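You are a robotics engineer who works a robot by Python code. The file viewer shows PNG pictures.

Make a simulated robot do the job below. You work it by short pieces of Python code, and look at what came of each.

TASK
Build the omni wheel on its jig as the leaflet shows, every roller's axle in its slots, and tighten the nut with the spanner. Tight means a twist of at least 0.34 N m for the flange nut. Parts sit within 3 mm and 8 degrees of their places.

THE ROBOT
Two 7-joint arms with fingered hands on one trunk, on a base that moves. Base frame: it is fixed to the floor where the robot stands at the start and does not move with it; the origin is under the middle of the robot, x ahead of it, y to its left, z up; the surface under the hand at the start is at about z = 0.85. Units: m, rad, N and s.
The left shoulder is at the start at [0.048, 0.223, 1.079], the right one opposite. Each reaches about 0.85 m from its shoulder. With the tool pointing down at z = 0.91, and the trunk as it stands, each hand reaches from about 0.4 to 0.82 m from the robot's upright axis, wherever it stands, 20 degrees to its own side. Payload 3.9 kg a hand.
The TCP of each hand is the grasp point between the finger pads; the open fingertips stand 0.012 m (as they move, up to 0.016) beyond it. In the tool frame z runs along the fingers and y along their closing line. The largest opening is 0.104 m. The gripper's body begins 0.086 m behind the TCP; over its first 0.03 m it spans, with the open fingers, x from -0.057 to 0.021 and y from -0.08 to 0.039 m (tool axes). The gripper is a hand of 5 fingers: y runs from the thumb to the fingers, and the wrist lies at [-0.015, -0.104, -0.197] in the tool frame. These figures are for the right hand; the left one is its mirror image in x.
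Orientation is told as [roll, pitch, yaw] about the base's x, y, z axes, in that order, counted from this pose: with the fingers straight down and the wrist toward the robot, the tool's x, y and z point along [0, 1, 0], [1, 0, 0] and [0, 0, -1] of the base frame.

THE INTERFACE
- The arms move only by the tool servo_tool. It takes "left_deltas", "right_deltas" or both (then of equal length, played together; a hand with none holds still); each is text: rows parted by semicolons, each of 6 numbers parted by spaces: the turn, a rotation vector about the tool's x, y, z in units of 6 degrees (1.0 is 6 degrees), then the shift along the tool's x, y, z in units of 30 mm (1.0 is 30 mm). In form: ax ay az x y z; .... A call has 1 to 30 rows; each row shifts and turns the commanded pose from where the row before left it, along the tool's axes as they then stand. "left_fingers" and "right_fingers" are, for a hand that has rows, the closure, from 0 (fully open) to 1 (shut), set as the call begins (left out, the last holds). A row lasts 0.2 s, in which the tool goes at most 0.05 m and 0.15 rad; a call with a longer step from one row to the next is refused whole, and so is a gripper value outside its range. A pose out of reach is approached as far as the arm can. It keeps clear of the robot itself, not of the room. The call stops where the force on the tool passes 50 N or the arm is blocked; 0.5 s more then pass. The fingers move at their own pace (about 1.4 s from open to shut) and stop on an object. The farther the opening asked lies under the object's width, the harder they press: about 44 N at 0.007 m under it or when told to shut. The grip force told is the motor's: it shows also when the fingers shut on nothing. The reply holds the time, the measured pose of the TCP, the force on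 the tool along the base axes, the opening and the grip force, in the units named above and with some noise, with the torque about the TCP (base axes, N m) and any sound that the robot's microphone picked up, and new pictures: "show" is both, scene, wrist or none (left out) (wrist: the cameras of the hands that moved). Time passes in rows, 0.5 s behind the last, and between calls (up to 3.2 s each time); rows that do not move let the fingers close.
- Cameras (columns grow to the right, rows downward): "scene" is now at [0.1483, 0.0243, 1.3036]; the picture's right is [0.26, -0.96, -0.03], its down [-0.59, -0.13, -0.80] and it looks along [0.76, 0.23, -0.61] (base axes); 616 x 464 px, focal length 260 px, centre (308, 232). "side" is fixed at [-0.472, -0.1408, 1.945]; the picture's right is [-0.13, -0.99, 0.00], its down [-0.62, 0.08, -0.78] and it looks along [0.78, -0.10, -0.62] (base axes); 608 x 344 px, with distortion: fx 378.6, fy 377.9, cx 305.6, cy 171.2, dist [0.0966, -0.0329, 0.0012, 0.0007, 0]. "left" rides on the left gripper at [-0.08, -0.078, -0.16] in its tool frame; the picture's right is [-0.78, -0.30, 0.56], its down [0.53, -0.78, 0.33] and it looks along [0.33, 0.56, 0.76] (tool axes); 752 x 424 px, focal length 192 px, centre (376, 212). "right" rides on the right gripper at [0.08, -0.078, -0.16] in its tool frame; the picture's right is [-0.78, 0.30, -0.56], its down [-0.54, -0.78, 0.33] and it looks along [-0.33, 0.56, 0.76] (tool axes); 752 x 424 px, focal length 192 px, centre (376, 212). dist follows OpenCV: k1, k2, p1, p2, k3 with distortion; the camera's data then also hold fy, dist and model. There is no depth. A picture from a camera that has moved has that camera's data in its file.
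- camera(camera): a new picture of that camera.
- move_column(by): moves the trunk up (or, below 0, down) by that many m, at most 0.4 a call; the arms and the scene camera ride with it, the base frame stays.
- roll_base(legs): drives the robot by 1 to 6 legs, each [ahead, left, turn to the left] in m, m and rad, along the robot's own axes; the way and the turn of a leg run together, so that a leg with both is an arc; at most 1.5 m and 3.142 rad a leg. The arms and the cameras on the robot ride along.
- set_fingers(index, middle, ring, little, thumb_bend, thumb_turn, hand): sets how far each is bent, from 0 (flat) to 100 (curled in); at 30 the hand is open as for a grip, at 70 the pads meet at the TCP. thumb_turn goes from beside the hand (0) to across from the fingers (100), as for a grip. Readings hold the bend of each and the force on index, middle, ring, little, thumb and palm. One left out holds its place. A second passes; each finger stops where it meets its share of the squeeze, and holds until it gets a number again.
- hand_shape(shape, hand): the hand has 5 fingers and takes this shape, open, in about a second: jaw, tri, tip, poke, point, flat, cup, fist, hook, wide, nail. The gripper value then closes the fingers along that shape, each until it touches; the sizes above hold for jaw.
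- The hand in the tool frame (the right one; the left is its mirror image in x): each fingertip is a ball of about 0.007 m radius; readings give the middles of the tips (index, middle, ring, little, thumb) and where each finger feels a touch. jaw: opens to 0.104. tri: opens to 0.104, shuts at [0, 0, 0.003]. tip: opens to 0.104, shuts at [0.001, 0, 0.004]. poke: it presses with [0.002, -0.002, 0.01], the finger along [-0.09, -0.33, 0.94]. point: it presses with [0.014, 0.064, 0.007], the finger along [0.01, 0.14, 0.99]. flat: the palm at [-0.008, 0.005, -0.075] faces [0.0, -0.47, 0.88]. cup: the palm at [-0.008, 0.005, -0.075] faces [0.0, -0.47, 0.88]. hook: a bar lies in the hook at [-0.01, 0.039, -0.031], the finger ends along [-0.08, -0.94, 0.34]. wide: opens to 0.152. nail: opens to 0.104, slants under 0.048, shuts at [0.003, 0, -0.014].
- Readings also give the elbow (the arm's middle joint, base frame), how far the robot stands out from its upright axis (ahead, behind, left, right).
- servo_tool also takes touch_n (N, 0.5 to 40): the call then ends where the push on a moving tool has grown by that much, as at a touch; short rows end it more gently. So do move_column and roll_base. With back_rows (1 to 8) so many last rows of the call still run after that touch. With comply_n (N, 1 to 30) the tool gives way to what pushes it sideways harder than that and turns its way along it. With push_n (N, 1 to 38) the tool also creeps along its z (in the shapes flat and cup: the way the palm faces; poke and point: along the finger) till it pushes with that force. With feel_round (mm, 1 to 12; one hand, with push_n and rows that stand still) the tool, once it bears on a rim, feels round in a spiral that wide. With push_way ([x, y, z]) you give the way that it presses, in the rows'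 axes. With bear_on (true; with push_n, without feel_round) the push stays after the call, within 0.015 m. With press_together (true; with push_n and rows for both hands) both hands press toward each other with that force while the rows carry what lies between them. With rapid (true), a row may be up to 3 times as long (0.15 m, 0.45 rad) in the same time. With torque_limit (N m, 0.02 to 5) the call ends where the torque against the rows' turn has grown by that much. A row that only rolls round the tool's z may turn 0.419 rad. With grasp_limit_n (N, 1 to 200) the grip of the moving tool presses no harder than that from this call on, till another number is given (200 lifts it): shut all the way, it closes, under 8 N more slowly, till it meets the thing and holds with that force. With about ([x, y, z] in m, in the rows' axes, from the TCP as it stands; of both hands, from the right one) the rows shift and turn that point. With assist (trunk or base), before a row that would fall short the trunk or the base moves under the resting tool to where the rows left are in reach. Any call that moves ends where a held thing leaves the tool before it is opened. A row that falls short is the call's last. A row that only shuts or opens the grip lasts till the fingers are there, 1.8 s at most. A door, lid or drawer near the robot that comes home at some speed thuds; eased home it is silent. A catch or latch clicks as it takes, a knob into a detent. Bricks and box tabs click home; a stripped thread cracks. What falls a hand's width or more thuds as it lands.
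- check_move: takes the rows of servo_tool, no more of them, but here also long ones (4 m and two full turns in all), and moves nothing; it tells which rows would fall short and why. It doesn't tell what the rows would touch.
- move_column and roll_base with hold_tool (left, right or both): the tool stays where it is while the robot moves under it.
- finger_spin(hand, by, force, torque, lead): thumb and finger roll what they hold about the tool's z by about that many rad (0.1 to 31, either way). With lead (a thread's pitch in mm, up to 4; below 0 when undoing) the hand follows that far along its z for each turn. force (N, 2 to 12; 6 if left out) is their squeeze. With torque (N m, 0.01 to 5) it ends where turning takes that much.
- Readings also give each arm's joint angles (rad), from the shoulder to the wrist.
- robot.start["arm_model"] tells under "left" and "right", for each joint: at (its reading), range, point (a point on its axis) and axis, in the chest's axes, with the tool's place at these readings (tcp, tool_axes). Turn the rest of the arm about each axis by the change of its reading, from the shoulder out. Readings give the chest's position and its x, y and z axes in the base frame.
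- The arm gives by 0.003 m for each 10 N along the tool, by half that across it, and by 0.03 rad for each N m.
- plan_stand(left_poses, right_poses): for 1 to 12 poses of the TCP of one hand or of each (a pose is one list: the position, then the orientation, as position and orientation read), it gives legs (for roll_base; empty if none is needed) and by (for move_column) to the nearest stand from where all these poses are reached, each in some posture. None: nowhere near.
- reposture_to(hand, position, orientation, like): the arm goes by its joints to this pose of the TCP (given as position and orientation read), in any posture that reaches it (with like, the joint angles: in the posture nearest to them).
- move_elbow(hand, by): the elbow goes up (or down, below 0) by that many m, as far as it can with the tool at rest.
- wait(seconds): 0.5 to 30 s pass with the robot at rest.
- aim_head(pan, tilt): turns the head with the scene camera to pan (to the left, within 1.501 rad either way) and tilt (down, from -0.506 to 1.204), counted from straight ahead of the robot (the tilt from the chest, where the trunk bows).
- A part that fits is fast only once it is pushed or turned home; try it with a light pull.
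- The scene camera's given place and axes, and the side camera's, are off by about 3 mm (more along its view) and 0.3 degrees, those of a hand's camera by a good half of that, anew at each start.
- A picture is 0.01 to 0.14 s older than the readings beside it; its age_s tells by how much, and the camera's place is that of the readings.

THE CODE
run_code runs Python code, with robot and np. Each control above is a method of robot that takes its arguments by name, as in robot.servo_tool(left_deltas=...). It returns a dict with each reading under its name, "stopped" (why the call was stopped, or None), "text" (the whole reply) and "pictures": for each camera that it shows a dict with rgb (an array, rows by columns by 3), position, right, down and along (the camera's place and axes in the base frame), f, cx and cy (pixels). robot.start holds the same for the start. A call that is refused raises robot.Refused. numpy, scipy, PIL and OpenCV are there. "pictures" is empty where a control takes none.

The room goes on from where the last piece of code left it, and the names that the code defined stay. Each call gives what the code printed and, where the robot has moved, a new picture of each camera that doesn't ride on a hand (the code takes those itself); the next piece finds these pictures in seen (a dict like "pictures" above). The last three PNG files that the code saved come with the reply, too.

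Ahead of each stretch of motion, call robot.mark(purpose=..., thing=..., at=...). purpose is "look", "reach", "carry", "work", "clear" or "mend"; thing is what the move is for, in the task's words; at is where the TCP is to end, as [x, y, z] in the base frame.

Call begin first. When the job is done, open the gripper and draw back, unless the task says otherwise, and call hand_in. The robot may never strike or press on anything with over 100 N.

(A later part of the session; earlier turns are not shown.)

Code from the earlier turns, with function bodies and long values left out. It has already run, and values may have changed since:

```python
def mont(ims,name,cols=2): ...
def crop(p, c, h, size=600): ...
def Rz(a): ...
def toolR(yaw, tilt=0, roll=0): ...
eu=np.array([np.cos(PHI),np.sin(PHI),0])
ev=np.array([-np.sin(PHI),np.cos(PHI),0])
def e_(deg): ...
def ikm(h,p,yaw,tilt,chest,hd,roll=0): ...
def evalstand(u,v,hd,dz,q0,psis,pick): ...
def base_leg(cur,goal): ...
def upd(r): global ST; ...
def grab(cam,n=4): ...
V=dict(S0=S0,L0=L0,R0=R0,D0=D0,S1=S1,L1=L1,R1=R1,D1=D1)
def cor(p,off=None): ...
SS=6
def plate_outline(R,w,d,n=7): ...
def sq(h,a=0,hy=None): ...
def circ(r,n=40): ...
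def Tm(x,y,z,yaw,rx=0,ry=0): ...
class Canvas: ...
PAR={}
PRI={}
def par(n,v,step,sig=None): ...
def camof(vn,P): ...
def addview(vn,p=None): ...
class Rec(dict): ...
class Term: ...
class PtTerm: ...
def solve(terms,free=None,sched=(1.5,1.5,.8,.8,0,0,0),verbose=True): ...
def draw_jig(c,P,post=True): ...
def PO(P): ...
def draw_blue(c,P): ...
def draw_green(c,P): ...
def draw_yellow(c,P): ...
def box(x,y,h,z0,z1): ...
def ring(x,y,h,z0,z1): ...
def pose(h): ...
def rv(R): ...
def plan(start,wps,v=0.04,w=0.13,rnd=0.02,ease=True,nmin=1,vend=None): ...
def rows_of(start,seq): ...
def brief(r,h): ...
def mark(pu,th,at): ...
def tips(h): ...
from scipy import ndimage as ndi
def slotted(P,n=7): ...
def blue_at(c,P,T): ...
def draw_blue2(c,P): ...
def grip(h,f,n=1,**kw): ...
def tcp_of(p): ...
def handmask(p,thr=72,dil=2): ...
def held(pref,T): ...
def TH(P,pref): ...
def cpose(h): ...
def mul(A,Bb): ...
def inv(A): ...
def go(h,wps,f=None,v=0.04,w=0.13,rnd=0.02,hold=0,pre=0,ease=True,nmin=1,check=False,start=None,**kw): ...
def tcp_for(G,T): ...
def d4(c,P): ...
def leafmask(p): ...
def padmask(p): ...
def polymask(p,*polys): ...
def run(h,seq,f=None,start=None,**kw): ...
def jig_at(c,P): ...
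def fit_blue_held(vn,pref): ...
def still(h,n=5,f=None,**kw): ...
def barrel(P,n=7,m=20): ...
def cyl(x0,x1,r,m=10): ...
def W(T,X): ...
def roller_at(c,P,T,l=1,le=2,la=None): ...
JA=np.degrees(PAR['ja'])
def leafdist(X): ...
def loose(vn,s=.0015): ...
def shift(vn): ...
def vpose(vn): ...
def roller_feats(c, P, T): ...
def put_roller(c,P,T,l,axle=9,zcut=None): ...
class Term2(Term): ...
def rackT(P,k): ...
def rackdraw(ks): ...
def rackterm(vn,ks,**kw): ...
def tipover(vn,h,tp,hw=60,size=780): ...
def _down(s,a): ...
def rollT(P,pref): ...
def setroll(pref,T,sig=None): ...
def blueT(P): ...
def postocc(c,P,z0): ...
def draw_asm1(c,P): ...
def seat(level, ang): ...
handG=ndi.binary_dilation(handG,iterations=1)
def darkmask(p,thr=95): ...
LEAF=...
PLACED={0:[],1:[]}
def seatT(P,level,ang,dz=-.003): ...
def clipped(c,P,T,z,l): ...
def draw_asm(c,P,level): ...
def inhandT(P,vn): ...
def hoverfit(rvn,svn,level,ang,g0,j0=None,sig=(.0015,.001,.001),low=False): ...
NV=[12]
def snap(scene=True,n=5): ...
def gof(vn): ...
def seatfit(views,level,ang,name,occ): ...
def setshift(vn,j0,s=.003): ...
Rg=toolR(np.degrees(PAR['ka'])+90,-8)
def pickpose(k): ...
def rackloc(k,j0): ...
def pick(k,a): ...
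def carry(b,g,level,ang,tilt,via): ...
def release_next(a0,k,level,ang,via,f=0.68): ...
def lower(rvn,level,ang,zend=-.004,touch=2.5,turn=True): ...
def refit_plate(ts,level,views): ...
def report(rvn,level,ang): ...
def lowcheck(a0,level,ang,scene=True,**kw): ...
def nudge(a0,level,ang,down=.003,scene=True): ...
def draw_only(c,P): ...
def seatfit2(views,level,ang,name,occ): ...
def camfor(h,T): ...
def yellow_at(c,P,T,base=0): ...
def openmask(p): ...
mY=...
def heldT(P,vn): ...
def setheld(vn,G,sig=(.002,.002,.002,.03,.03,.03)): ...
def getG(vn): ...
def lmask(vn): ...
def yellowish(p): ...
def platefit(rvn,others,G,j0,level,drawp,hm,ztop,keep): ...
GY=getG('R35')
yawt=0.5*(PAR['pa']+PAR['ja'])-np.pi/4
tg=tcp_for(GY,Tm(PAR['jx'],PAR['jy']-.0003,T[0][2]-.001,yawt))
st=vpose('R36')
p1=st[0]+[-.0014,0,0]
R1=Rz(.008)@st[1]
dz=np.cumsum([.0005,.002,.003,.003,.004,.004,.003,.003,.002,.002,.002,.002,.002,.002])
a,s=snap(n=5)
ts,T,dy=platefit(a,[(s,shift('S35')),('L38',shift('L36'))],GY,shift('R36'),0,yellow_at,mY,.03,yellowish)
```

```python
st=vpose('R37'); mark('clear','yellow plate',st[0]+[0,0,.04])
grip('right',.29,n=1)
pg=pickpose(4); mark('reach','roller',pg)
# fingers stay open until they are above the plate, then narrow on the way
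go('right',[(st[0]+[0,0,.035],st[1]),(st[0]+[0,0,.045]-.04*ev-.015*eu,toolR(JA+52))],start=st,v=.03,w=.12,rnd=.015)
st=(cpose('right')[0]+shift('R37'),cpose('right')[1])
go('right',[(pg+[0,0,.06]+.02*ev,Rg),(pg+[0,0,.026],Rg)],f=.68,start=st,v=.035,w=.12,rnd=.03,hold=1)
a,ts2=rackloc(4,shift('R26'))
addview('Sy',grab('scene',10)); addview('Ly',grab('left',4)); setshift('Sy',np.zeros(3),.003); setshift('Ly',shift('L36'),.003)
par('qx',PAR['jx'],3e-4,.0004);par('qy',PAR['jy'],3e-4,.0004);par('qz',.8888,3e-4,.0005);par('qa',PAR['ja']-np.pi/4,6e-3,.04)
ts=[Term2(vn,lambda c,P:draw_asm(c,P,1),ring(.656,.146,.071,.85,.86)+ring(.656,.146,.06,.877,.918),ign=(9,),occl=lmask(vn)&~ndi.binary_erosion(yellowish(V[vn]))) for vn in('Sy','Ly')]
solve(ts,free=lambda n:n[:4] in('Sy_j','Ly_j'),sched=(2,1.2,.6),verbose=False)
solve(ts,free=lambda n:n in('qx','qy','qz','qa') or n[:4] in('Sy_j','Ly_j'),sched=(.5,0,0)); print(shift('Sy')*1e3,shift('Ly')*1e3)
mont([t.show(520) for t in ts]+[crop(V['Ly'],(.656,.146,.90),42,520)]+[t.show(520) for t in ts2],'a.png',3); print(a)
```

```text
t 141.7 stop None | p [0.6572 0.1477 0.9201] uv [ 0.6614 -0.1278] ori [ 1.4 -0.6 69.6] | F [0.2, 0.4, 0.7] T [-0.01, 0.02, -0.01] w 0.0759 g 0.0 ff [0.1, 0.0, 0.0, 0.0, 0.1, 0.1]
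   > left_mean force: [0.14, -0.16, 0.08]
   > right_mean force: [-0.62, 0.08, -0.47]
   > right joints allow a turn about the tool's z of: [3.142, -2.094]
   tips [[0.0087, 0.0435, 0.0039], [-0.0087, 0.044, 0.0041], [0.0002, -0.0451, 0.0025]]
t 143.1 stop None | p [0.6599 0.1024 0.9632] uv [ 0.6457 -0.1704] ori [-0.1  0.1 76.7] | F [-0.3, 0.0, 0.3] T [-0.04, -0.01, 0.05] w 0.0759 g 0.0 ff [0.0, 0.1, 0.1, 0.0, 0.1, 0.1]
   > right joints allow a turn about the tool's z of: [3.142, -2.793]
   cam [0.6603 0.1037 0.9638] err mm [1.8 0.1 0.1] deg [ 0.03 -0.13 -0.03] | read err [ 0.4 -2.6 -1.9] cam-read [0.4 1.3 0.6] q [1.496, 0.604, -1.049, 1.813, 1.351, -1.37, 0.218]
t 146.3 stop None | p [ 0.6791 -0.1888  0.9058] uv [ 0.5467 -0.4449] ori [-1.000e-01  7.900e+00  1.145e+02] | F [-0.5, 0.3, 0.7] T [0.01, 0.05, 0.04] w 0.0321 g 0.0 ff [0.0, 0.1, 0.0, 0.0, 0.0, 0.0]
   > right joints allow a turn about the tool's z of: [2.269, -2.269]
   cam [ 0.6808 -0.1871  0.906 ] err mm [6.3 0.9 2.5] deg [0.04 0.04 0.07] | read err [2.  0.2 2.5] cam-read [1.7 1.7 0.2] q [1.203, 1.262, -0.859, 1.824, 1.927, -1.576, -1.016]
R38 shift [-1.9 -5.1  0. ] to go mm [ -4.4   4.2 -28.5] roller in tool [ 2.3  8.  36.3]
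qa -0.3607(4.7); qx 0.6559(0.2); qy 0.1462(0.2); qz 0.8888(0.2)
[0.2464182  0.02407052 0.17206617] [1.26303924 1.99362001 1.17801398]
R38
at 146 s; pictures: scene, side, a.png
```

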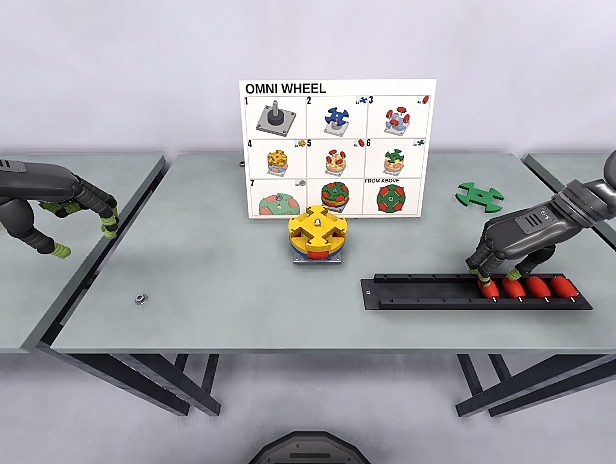

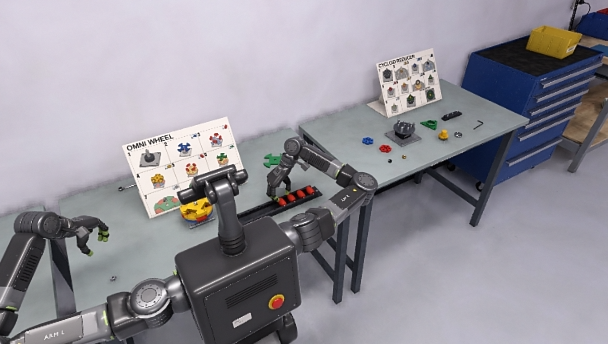

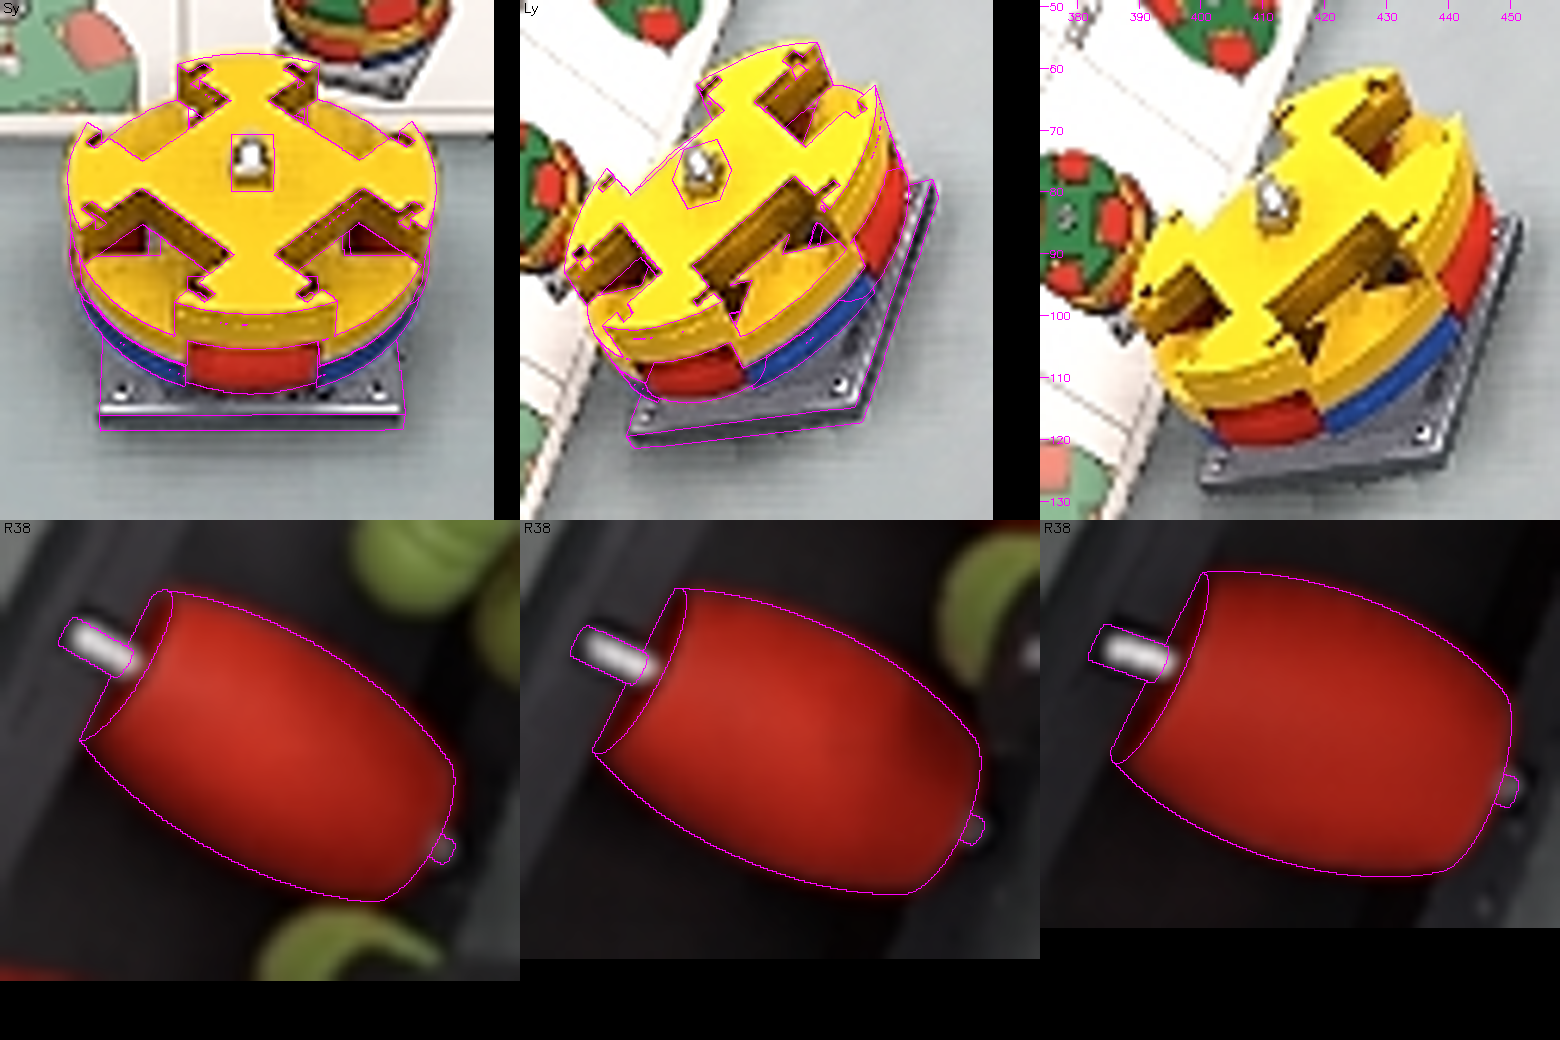

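```python
def reddish(p):
    a=p['rgb'].astype(int); return (a[...,0]>a[...,1]+60)&(a[...,0]>a[...,2]+60)
LV={}
def snap(scene=True,n=5,left=False):
    NV[0]+=1; a='R%d'%NV[0]; addview(a,grab('right',n)); b=None
    if scene:
        b='S%d'%NV[0]; addview(b,grab('scene',n)); LV[a]='L%dw'%NV[0]; addview(LV[a],grab('left',3))
    return a,b
def viewmask(vn,level,Troll=None):
    m=lmask(vn)&~ndi.binary_erosion(yellowish(V[vn]))
    if Troll is not None:
        c=Canvas(cor(V[vn]),np.array([0,0,V[vn]['rgb'].shape[1],V[vn]['rgb'].shape[0]])); c.hull(W(Troll,barrel(PAR)),1)
        m&=~(ndi.binary_dilation(c.im[SS//2::SS,SS//2::SS]>0,iterations=1)&reddish(V[vn]))
    return m
def armmask(vn):
    a=V[vn]['rgb'].astype(int); mx=a.max(2); sat=(mx-a.min(2))/(mx+1.)
    return darkmask(V[vn])|ndi.binary_dilation(ndi.binary_opening((sat<.13)&(a[...,2]>=a[...,1])&(a[...,0]>=a[...,1]-1)&(mx<150),iterations=2))
def hoverfit(rvn,svn,level,ang,g0,j0=None,sig=(.0015,.001,.001),useleft=True):
    for n,v,s in zip('xyz',g0,sig): par(rvn+n,v,3e-4,s)
    par(rvn+'a',0,1.5e-2,.05); par(rvn+'s',0,1.5e-2,.05); setshift(rvn,j0,.003)
    ztop=seat(level,ang)[0][2]
    def d(c,P):
        draw_asm(c,P,level); T=inhandT(P,rvn); im0=c.im.copy(); put_roller(c,P,T,20)
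        if T[0][2]-ztop<.014:   # the plate's top hides what lies under it
            c2=Canvas(c.cam,c.win); clipped(c2,P,T,ztop,1); m=(c2.im==0)&(im0==11)&(c.im>=20); c.im[m]=11
    pts=ring(.656,.146,.064,.877,ztop)+list(W(inhandT(PAR,rvn),barrel(PAR,3,6)))
    ts=[Term2(rvn,d,pts,occl=handG|viewmask(rvn,level,inhandT(PAR,rvn)),ign=(9,))]; vs=[rvn]
    solve(ts,free=lambda n:n.startswith(rvn+'_j'),sched=(2,1.2),verbose=False)
    for vn,sh in([(svn,np.zeros(3))] if svn else [])+([(LV[rvn],shift('Ly'))] if useleft else []):
        setshift(vn,sh,.003); t=Term2(vn,d,pts,occl=armmask(vn)|viewmask(vn,level,inhandT(PAR,rvn)),ign=(9,))
        solve([t],free=lambda n:n.startswith(vn+'_j'),sched=(1.5,.8),verbose=False); ts.append(t); vs.append(vn)
    PRI['qa']=(PAR['ja']-np.pi/4,.04)
    solve(ts,free=lambda n:any(n.startswith(v+'_j') for v in vs) or n[:-1]==rvn or n=='qa',sched=(.8,0,0,0),verbose=lambda n:n[:-1]==rvn or n=='qa')
    T=inhandT(PAR,rvn); S_,a=seat(level,ang); dlt=T[0]-S_; ax=T[1][:,0]*np.sign(T[1][:,0]@e_(a+90))
    print('shift',(shift(rvn)*1e3).round(1),'offset mm radial %.1f axial %.1f height %.1f | yaw %.1f slope %.1f deg'%(dlt@e_(a)*1e3,dlt@e_(a+90)*1e3,dlt[2]*1e3,np.degrees(-np.arcsin(ax@e_(a))),np.degrees(np.arcsin(ax[2]))))
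    return ts,T
def showfit(a,s,ts,level,ang):
    S_=seat(level,ang)[0]
    mont([crop(V[a],(370,250),45,520),crop(V[s],S_,28,520),crop(cor(V[LV[a]]),S_,28,520)]+[t.show(520) for t in ts],'a.png',3)
def carry(b,g,level,ang,tilt,via,bias=np.zeros(3)):
    S_,a=seat(level,ang); yaw=a+180 if tilt>0 else a
    Rt=toolR(yaw,tilt); hov=S_+[0,0,.019]-Rt@g+bias; st=vpose(b)
    mark('carry','roller',S_-Rt@g)
    wp=[(st[0]+[0,0,.045],st[1])]+via(hov,Rt,st)+[(hov,Rt)]
    go('right',wp,start=st,v=.03,w=.12,rnd=.02,hold=1)
    return snap()
GR=np.array([0,-.0015,.0082])
res=pick(4,'R38')
if res:
    b,g=res
    a,s=carry(b,g,1,-90,20,lambda hov,Rt,st:[(np.r_[(0.55*hov+0.45*st[0])[:2],0.97]-.01*eu,toolR(JA+62,10)),(hov+[0,0,.022]-.012*Rt[:,1],Rt)],bias=np.array([0,-.002,.001]))
    ts,T=hoverfit(a,s,1,-90,g,shift('R37')); showfit(a,s,ts,1,-90); print(a,s)
```

```text
t 148.6 stop None | p [ 0.6737 -0.1847  0.8755] uv [ 0.5434 -0.439 ] ori [-1.000e-01  8.000e+00  1.145e+02] | F [-0.3, 0.7, -0.6] T [0.02, 0.01, -0.02] w 0.0321 g 0.0 ff [0.0, 0.0, 0.0, 0.0, 0.0, 0.0]
   > right joints allow a turn about the tool's z of: [2.269, -2.443]
   cam [ 0.6763 -0.1826  0.8765] err mm [ 1.8  5.5 -0.4] deg [0.01 0.06 0.06] | read err [-1.  -0.  -1.2] cam-read [2.6 2.1 1. ] q [1.169, 1.278, -0.923, 1.848, 1.904, -1.485, -1.042]
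t 149.7 stop None | p [ 0.674  -0.185   0.8753] uv [ 0.5436 -0.4394] ori [-1.000e-01  8.000e+00  1.145e+02] | F [1.2, -1.1, 0.8] T [-0.02, -0.02, 0.0] w 0.0209 g 9.6 ff [3.7, 2.8, 0.1, 0.0, 7.7, 0.1]
   > left_mean force: [0.03, -0.1, 0.2]
   > right_mean force: [0.13, -0.42, 0.3]
   > right_touch: [[0.0091, 0.0113, 0.0055], [-0.008, 0.0113, 0.004], -, -, [-0.0003, -0.0139, 0.0029]]
   > right joints allow a turn about the tool's z of: [2.269, -2.443]
   tips [[0.0084, 0.017, 0.0043], [-0.0085, 0.0163, 0.0036], [-0.0006, -0.018, 0.0033]]
R39 shift [-1.9 -5.5 -0.4] roller in tool [ 0.  -1.1  7. ]
t 153.7 stop None | p [0.6364 0.1068 0.9427] uv [ 0.6259 -0.1569] ori [  0.1 -20.1  69.9] | F [0.3, 0.6, -0.1] T [-0.03, -0.03, -0.04] w 0.0193 g 9.0 ff [4.3, 3.9, 0.0, 0.1, 8.4, 0.1]
   > right_touch: [[0.0083, 0.0118, 0.0048], [-0.0089, 0.0109, 0.0042], -, -, [0.0008, -0.0145, 0.0045]]
   > right joints allow a turn about the tool's z of: [2.269, -3.491]
   cam [0.6372 0.1061 0.9432] err mm [-1.9  6.3 -1.6] deg [-0.11  0.07  0.24] | read err [-1.9  3.4 -1.6] cam-read [ 0.8 -0.7  0.5] q [1.269, 0.771, -1.012, 2.145, 0.983, -1.045, 0.51]
R40a -0.0063(22.3); R40s -0.0097(22.0); R40x -0.0004(0.4); R40y -0.0015(0.4); R40z 0.0071(0.7); qa -0.3670(4.3)
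shift [-2.9 -1.5  0.8] offset mm radial -1.4 axial -4.7 height 19.3 | yaw 0.7 slope 0.6 deg
R40 S40
at 154 s; pictures: scene, side, a.png
```

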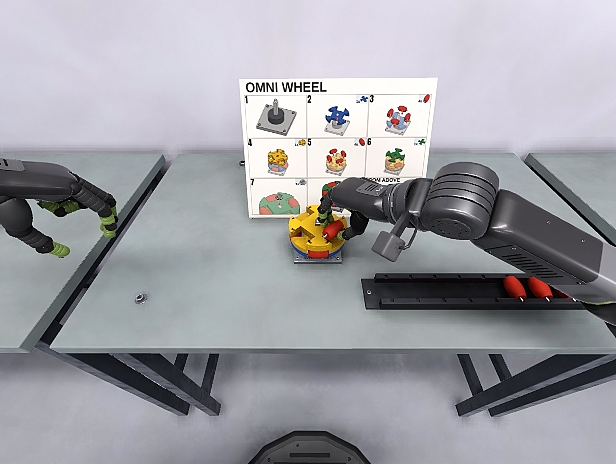

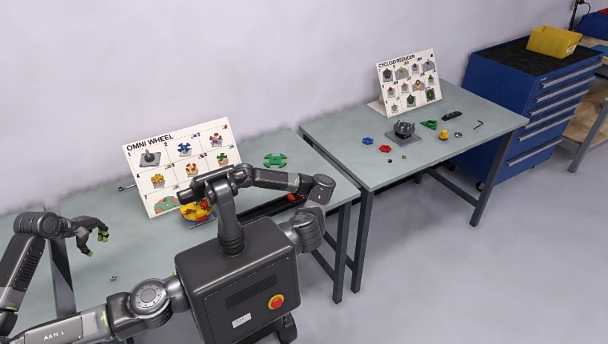

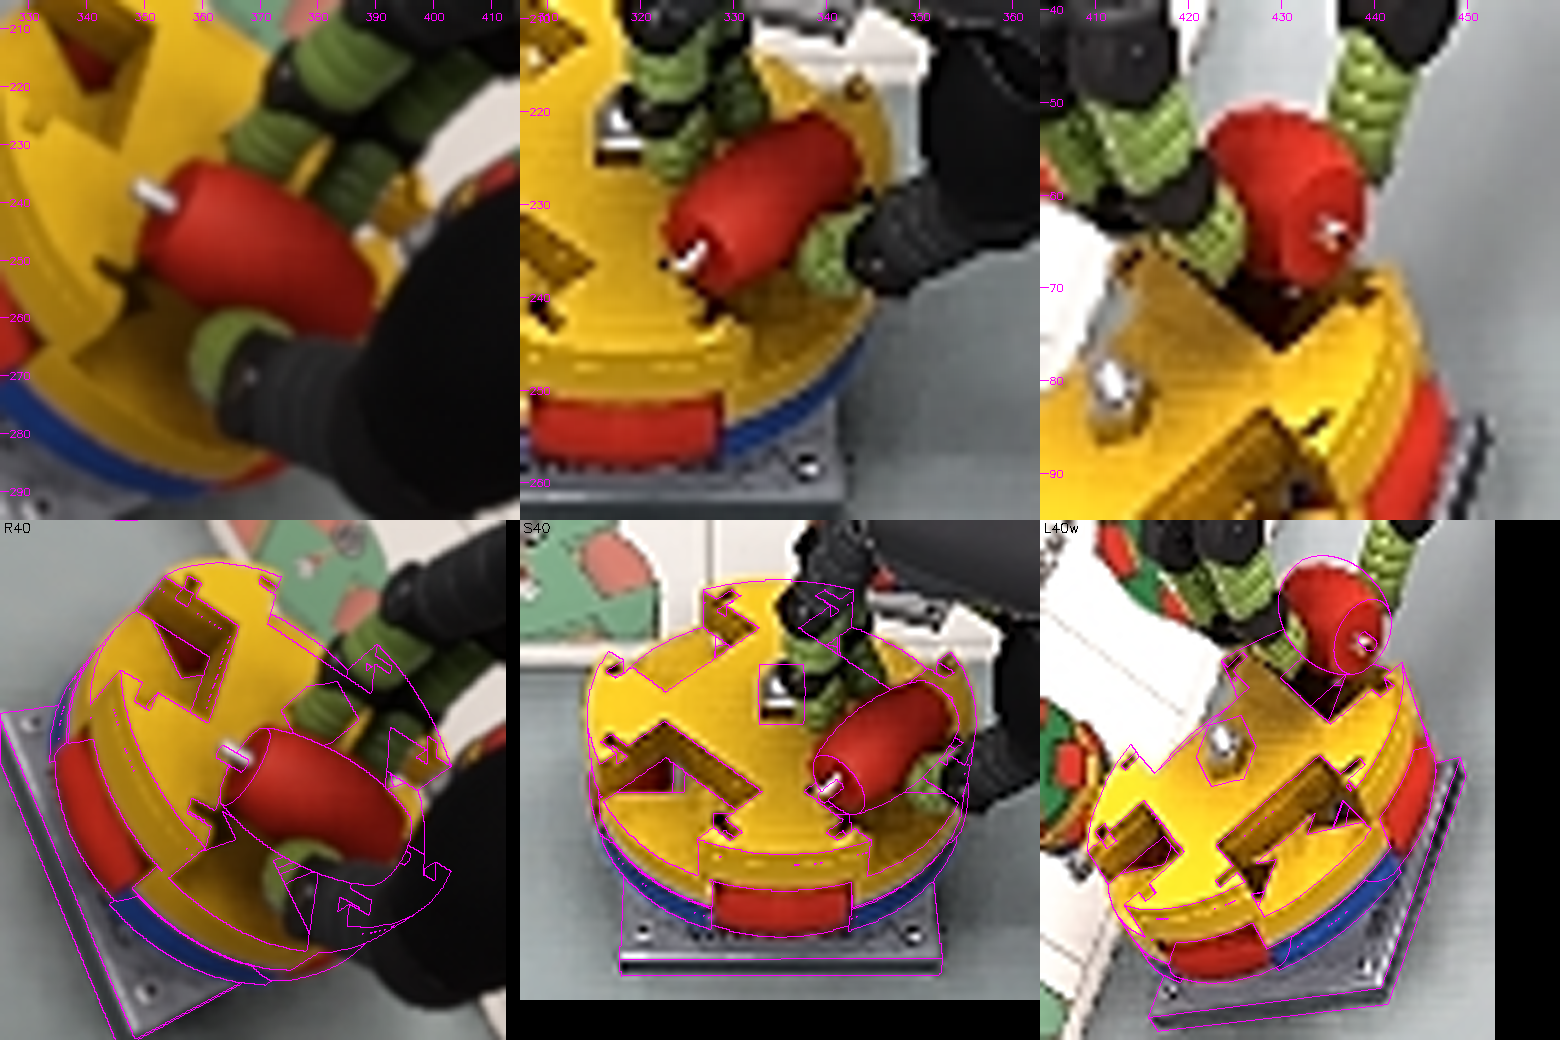

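```python
def lowcheck(a0,level,ang,scene=True,useleft=True,**kw):
    lower(a0,level,ang,**kw); a,s=snap()
    ts,T=hoverfit(a,s if scene else None,level,ang,gof(a0),shift(a0),sig=(.0005,.0005,.0005),useleft=useleft)
    showfit(a,s,ts,level,ang); return a,s
def nudge(a0,level,ang,down=.003,scene=True,useleft=True):
    T=inhandT(PAR,a0); S_,aa=seat(level,ang); st=vpose(a0); d=(S_-T[0])*[1,1,0]
    ax=T[1][:,0]*np.sign(T[1][:,0]@e_(aa+90)); Q=Rz(np.cross(ax,e_(aa+90))[2]*.8); p1=T[0]+Q@(st[0]-T[0])+d; R1=Q@st[1]
    n=int(round(down/.0012))
    run('right',[(p1,R1),(p1,R1)]+[(p1-[0,0,.0012*(i+1)],R1) for i in range(n)],start=st,touch_n=2.5)
    a,s=snap(); ts,T=hoverfit(a,s if scene else None,level,ang,gof(a0),shift(a0),sig=(.0005,.0005,.0005),useleft=useleft)
    showfit(a,s,ts,level,ang); return a,s
a,s=lowcheck('R40',1,-90)
```

```text
t 155.8 stop stopped in row 8 (right hand): the force on the tool changed by as much as was asked; the commanded pose now lies on the row's line, as far along as the tool got | p [0.6408 0.1027 0.9319] uv [ 0.6283 -0.1624] ori [  0.6 -19.9  68.8] | F [0.2, 0.5, 1.7] T [0.01, 0.01, -0.02] w 0.0211 g 9.0 ff [4.7, 4.4, 0.0, 0.0, 8.7, 0.1]
   > right_touch: [[0.0086, 0.0118, 0.0044], [-0.0084, 0.0106, 0.004], -, -, [0.0015, -0.0133, 0.0026]]
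   > right joints allow a turn about the tool's z of: [2.269, -3.491]
   > stopped in row 8 (right hand): the force on the tool changed by as much as was asked; the commanded pose now lies on the row's line, as far along as the tool got
   cam [0.6415 0.1033 0.9327] err mm [ 3.2  1.7 12. ] deg [ 0.03  0.2  -0.15] | cam-read [0.7 0.6 0.8] chest [0.1819, -0.0476, 1.0853]
R41a -0.0220(22.6); R41s -0.0355(22.0); R41x 0.0001(0.3); R41y -0.0015(0.3); R41z 0.0073(0.4); qa -0.3613(4.0)
shift [-2.  -1.7 -0.2] offset mm radial -0.6 axial 0.3 height 7.6 | yaw 0.1 slope 1.7 deg
at 156 s; pictures: scene, side, a.png
```

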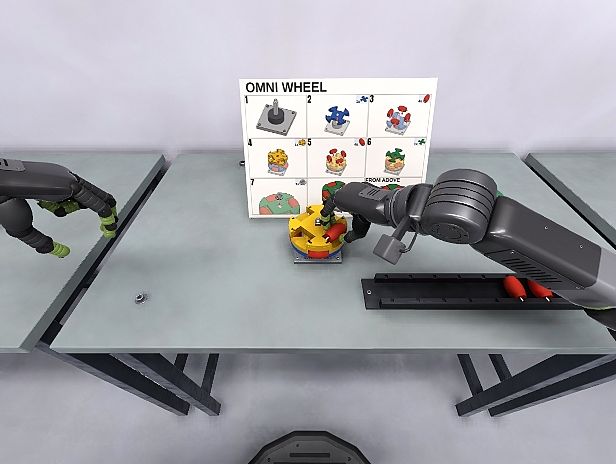

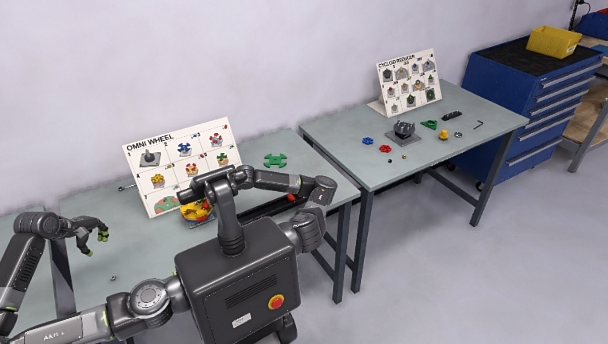

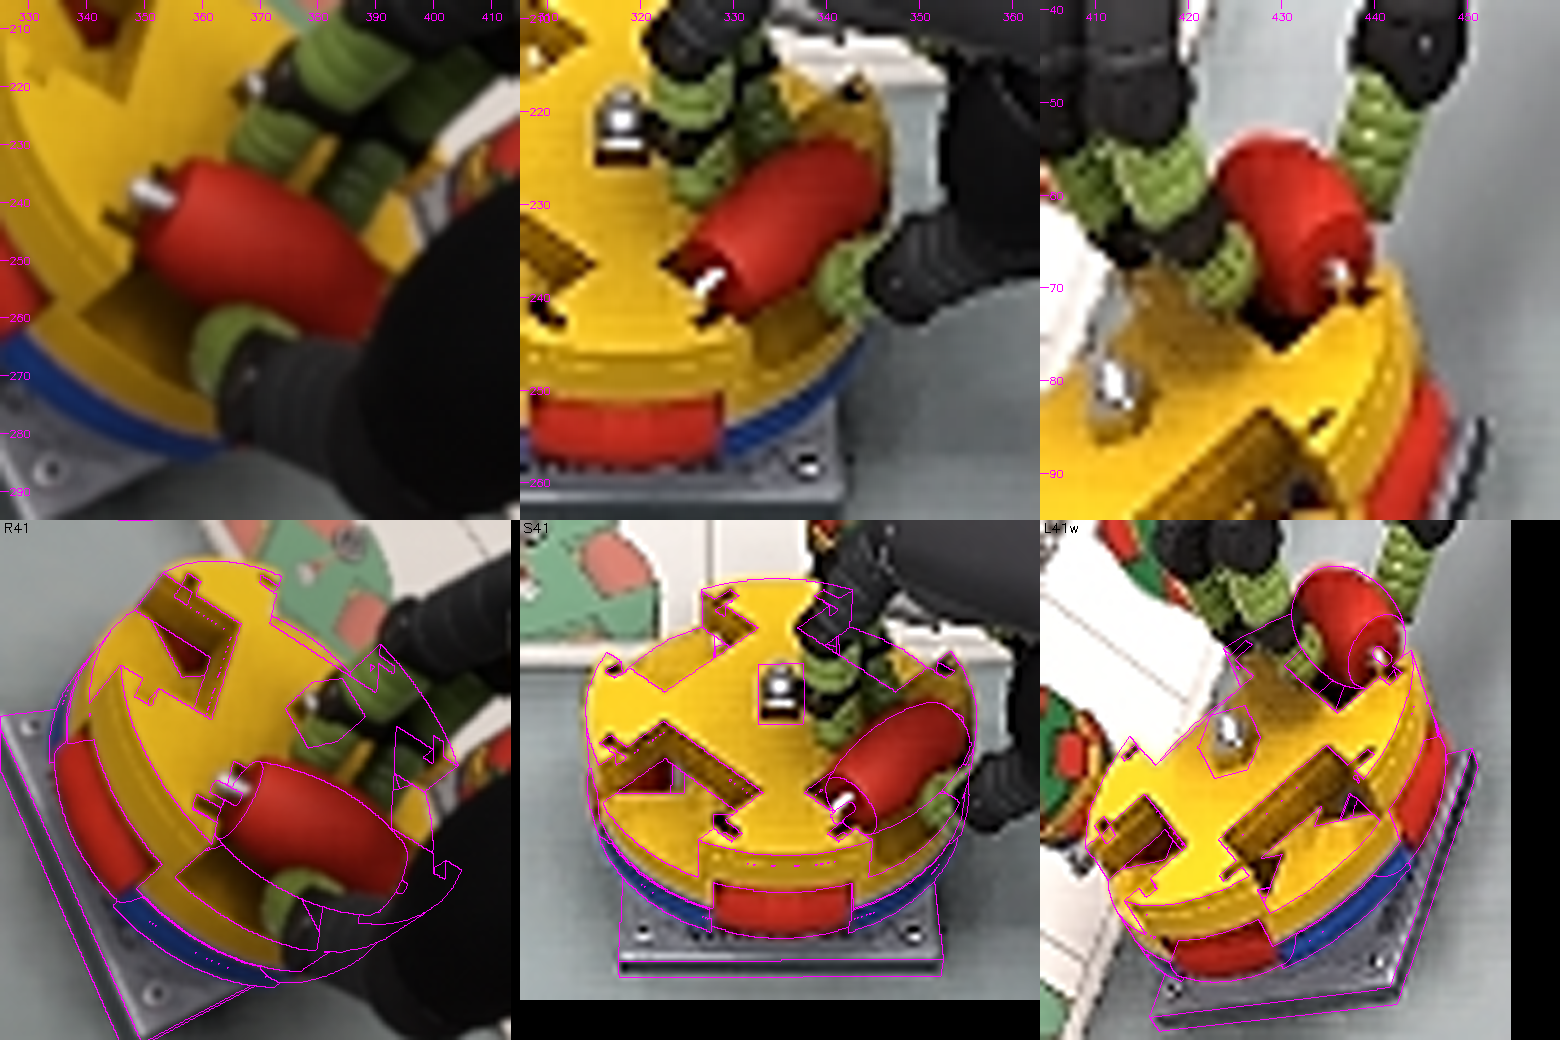

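```python
def shove(a0,level,ang,rad,axi,H,scene=True,useleft=True,up=0.0,yaw=0):
    S_,aa=seat(level,ang); st=vpose(a0); T=inhandT(PAR,a0); Q=Rz(np.radians(yaw)); p1=T[0]+Q@(st[0]-T[0])+rad*1e-3*e_(aa)+axi*1e-3*e_(aa+90); R1=Q@st[1]
    n=int(np.ceil(H/.0015))
    run('right',[(p1+[0,0,up],R1),(p1+[0,0,up],R1)]+[(p1-[0,0,.0015*(i+1)],R1) for i in range(n)],start=st,touch_n=2.5)
    a,s=snap(); ts,T=hoverfit(a,s if scene else None,level,ang,gof(a0),shift(a0),sig=(.0005,.0005,.0005),useleft=useleft)
    showfit(a,s,ts,level,ang); return a,s
a,s=shove('R41',1,-90,.6,-1.1,.012,up=.0005)
```

```text
t 158.1 stop stopped in row 9 (right hand): the force on the tool changed by as much as was asked; the commanded pose now lies on the row's line, as far along as the tool got | p [0.6399 0.1016 0.9254] uv [ 0.6271 -0.1631] ori [  0.7 -19.9  68.7] | F [0.2, 0.4, 2.6] T [0.01, 0.02, -0.02] w 0.0183 g 9.4 ff [6.2, 3.7, 0.0, 0.1, 7.7, 0.1]
   > right_touch: [[0.0101, 0.0123, 0.0069], [-0.0073, 0.0112, 0.0052], -, -, [0.0002, -0.0124, 0.0037]]
   > right joints allow a turn about the tool's z of: [2.269, -3.491]
   > stopped in row 9 (right hand): the force on the tool changed by as much as was asked; the commanded pose now lies on the row's line, as far along as the tool got
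   cam [0.641  0.1015 0.9262] err mm [2.8 0.1 5.7] deg [ 0.16  0.   -0.02] | cam-read [ 1.1 -0.1  0.8] chest [0.1819, -0.0476, 1.0853]
R42a -0.0068(23.2); R42s 0.0165(22.6); R42x -0.0002(0.3); R42y -0.0015(0.3); R42z 0.0073(0.4); qa -0.3629(3.9)
shift [-2.7 -1.4 -0.7] offset mm radial 1.2 axial 0.1 height 0.6 | yaw 0.4 slope -1.5 deg
at 158 s; pictures: scene, side, a.png
```

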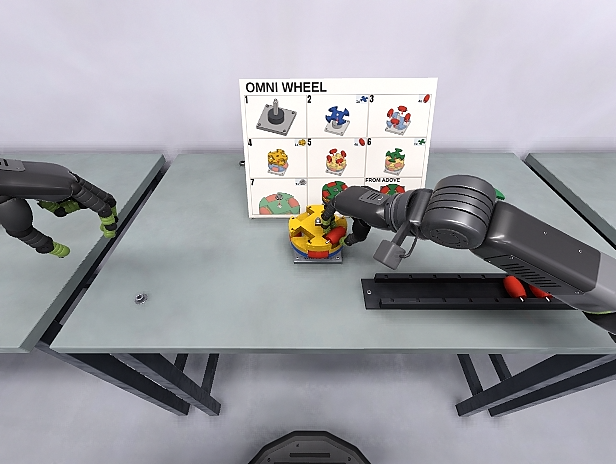

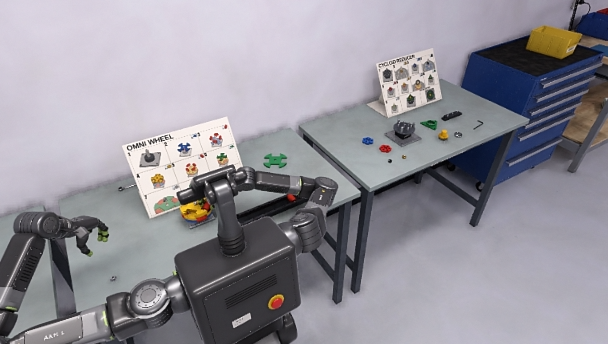

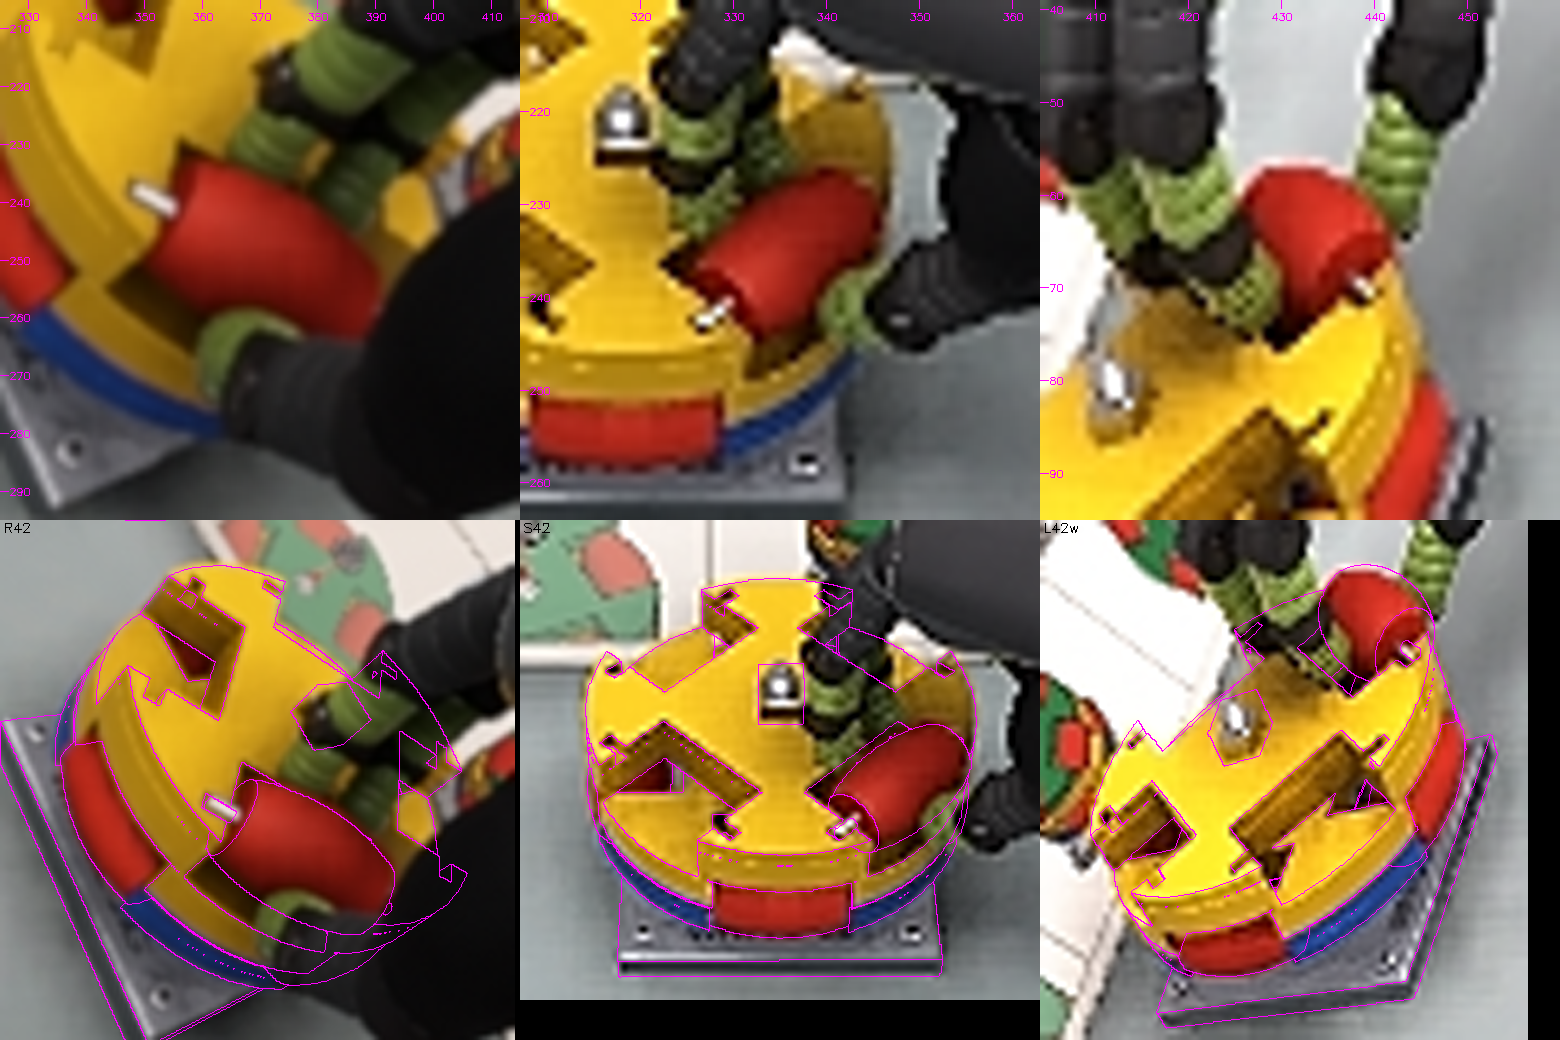

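```python
def seatfit3(views,level,ang,name,occ,T0):
    S_,a=seat(level,ang); ztop=S_[2]
    setroll(name,(np.r_[S_[:2],ztop-.002],Rz(np.radians(a+90))),.003); PRI[name+'a']=(PAR[name+'a'],.12); PRI[name+'s']=(0,.12)
    def d(c,P):
        draw_asm(c,P,level); T=rollT(P,name); im0=c.im.copy(); put_roller(c,P,T,20)
        c2=Canvas(c.cam,c.win); clipped(c2,P,T,ztop,1); m=(c2.im==0)&np.isin(im0,(11,9))&(c.im>=20); c.im[m]=im0[m]
    pts=ring(.656,.146,.064,.877,ztop+.01)
    ts=[Term2(vn,d,pts,occl=o|viewmask(vn,level,rollT(PAR,name)),ign=(9,)) for vn,o in zip(views,occ)]
    for t,vn in zip(ts,views): solve([t],free=lambda n:n.startswith(vn+'_j'),sched=(1.5,.8),verbose=False)
    solve(ts,free=lambda n:n[:-1]==name or n=='qa' or any(n.startswith(v+'_j') for v in views),sched=(1.2,.8,.5,0,0),verbose=False)
    T=rollT(PAR,name); S_,aa=seat(level,ang); out=[]
    for sg in(-1,1):
        X=W(T,np.array([sg*.024,0,0]))-S_; out.append(X[2]); print('  end',(X@e_(aa+90)*1e3).round(1),'radial',(X@e_(aa)*1e3).round(1),'h',(X[2]*1e3).round(1))
    return ts,max(out)
def release(a0,level,ang,f=.68,scene=True,useleft=True):
    st=vpose(a0); mark('clear','roller',st[0]-st[1][:,2]*.04)
    grip('right',f,n=1)
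    b,s=snap(); setshift(b,shift(a0)); setshift(s,np.zeros(3)); setshift(LV[b],shift('Ly'))
    vs=[b]+([s] if scene else [])+([LV[b]] if useleft else [])
    ts,h=seatfit3(vs,level,ang,'s%d_%d_'%(level,ang%360),[handG|padmask(V[b])]+[armmask(v) for v in vs[1:]],None)
    showfit(b,s,ts,level,ang); return b,h
def onward(b,k,level,ang,via):
    PLACED[level].append(ang); st=vpose(b); pg=pickpose(k); mark('reach','roller',pg)
    go('right',[(st[0]-st[1][:,2]*.035,st[1])]+via(st,pg)+[(pg+[-.002,.003,.025],Rg)],start=st,v=.03,w=.12,rnd=.02,hold=1)
    a,ts2=rackloc(k,shift('R38'))
    mont([crop(grab('scene',6),(318,230),36,520),crop(grab('left'),(.656,.146,.90),38,520)]+[t.show(520) for t in ts2[:1]],'b.png',3)
    return a
b,h=release(a,1,-90)
if h<-.0012: a=onward(b,5,1,-90,lambda st,pg:[(np.r_[(.45*pg+.55*st[0])[:2],.965],toolR(JA+70,5)),(pg+[0,0,.052],Rg)]); print(a)
```

```text
t 159.6 stop None | p [0.6394 0.1012 0.9244] uv [ 0.6264 -0.1632] ori [  0.6 -19.9  68.8] | F [0.3, 0.7, -0.5] T [0.03, -0.03, -0.02] w 0.0322 g 0.1 ff [0.0, 0.0, 0.1, 0.1, 0.0, 0.1]
   > left_mean force: [0.08, -0.14, -0.05]
   > right_mean force: [0.06, -0.08, 0.67]
   > right joints allow a turn about the tool's z of: [2.269, -3.491]
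   tips [[0.0091, 0.024, 0.0035], [-0.0083, 0.0244, 0.0047], [-0.0011, -0.0257, 0.0032]]
  end -23.3 radial -0.6 h -2.2
  end 24.7 radial -0.1 h -1.9
t 163.8 stop None | p [ 0.6964 -0.2239  0.902 ] uv [ 0.5485 -0.484 ] ori [ -0.3   8.  114.2] | F [0.4, 0.3, 0.8] T [0.0, 0.01, -0.01] w 0.0322 g 0.1 ff [0.0, 0.0, 0.1, 0.1, 0.1, 0.0]
   > right joints allow a turn about the tool's z of: [2.443, -2.269]
   cam [ 0.6979 -0.223   0.9015] err mm [ 6.4  4.4 -0.4] deg [ 0.04 -0.31 -0.21] | read err [3.5 0.8 0.8] cam-read [ 1.5  0.9 -0.5] q [1.213, 1.326, -0.883, 1.751, 1.957, -1.59, -1.138]
R44 shift [-2.  -5.5  0.3] to go mm [ -2.4  -1.8 -24.8] roller in tool [ 3.1  1.3 32.9]
R44
at 164 s; pictures: scene, side, a.png, b.png
```

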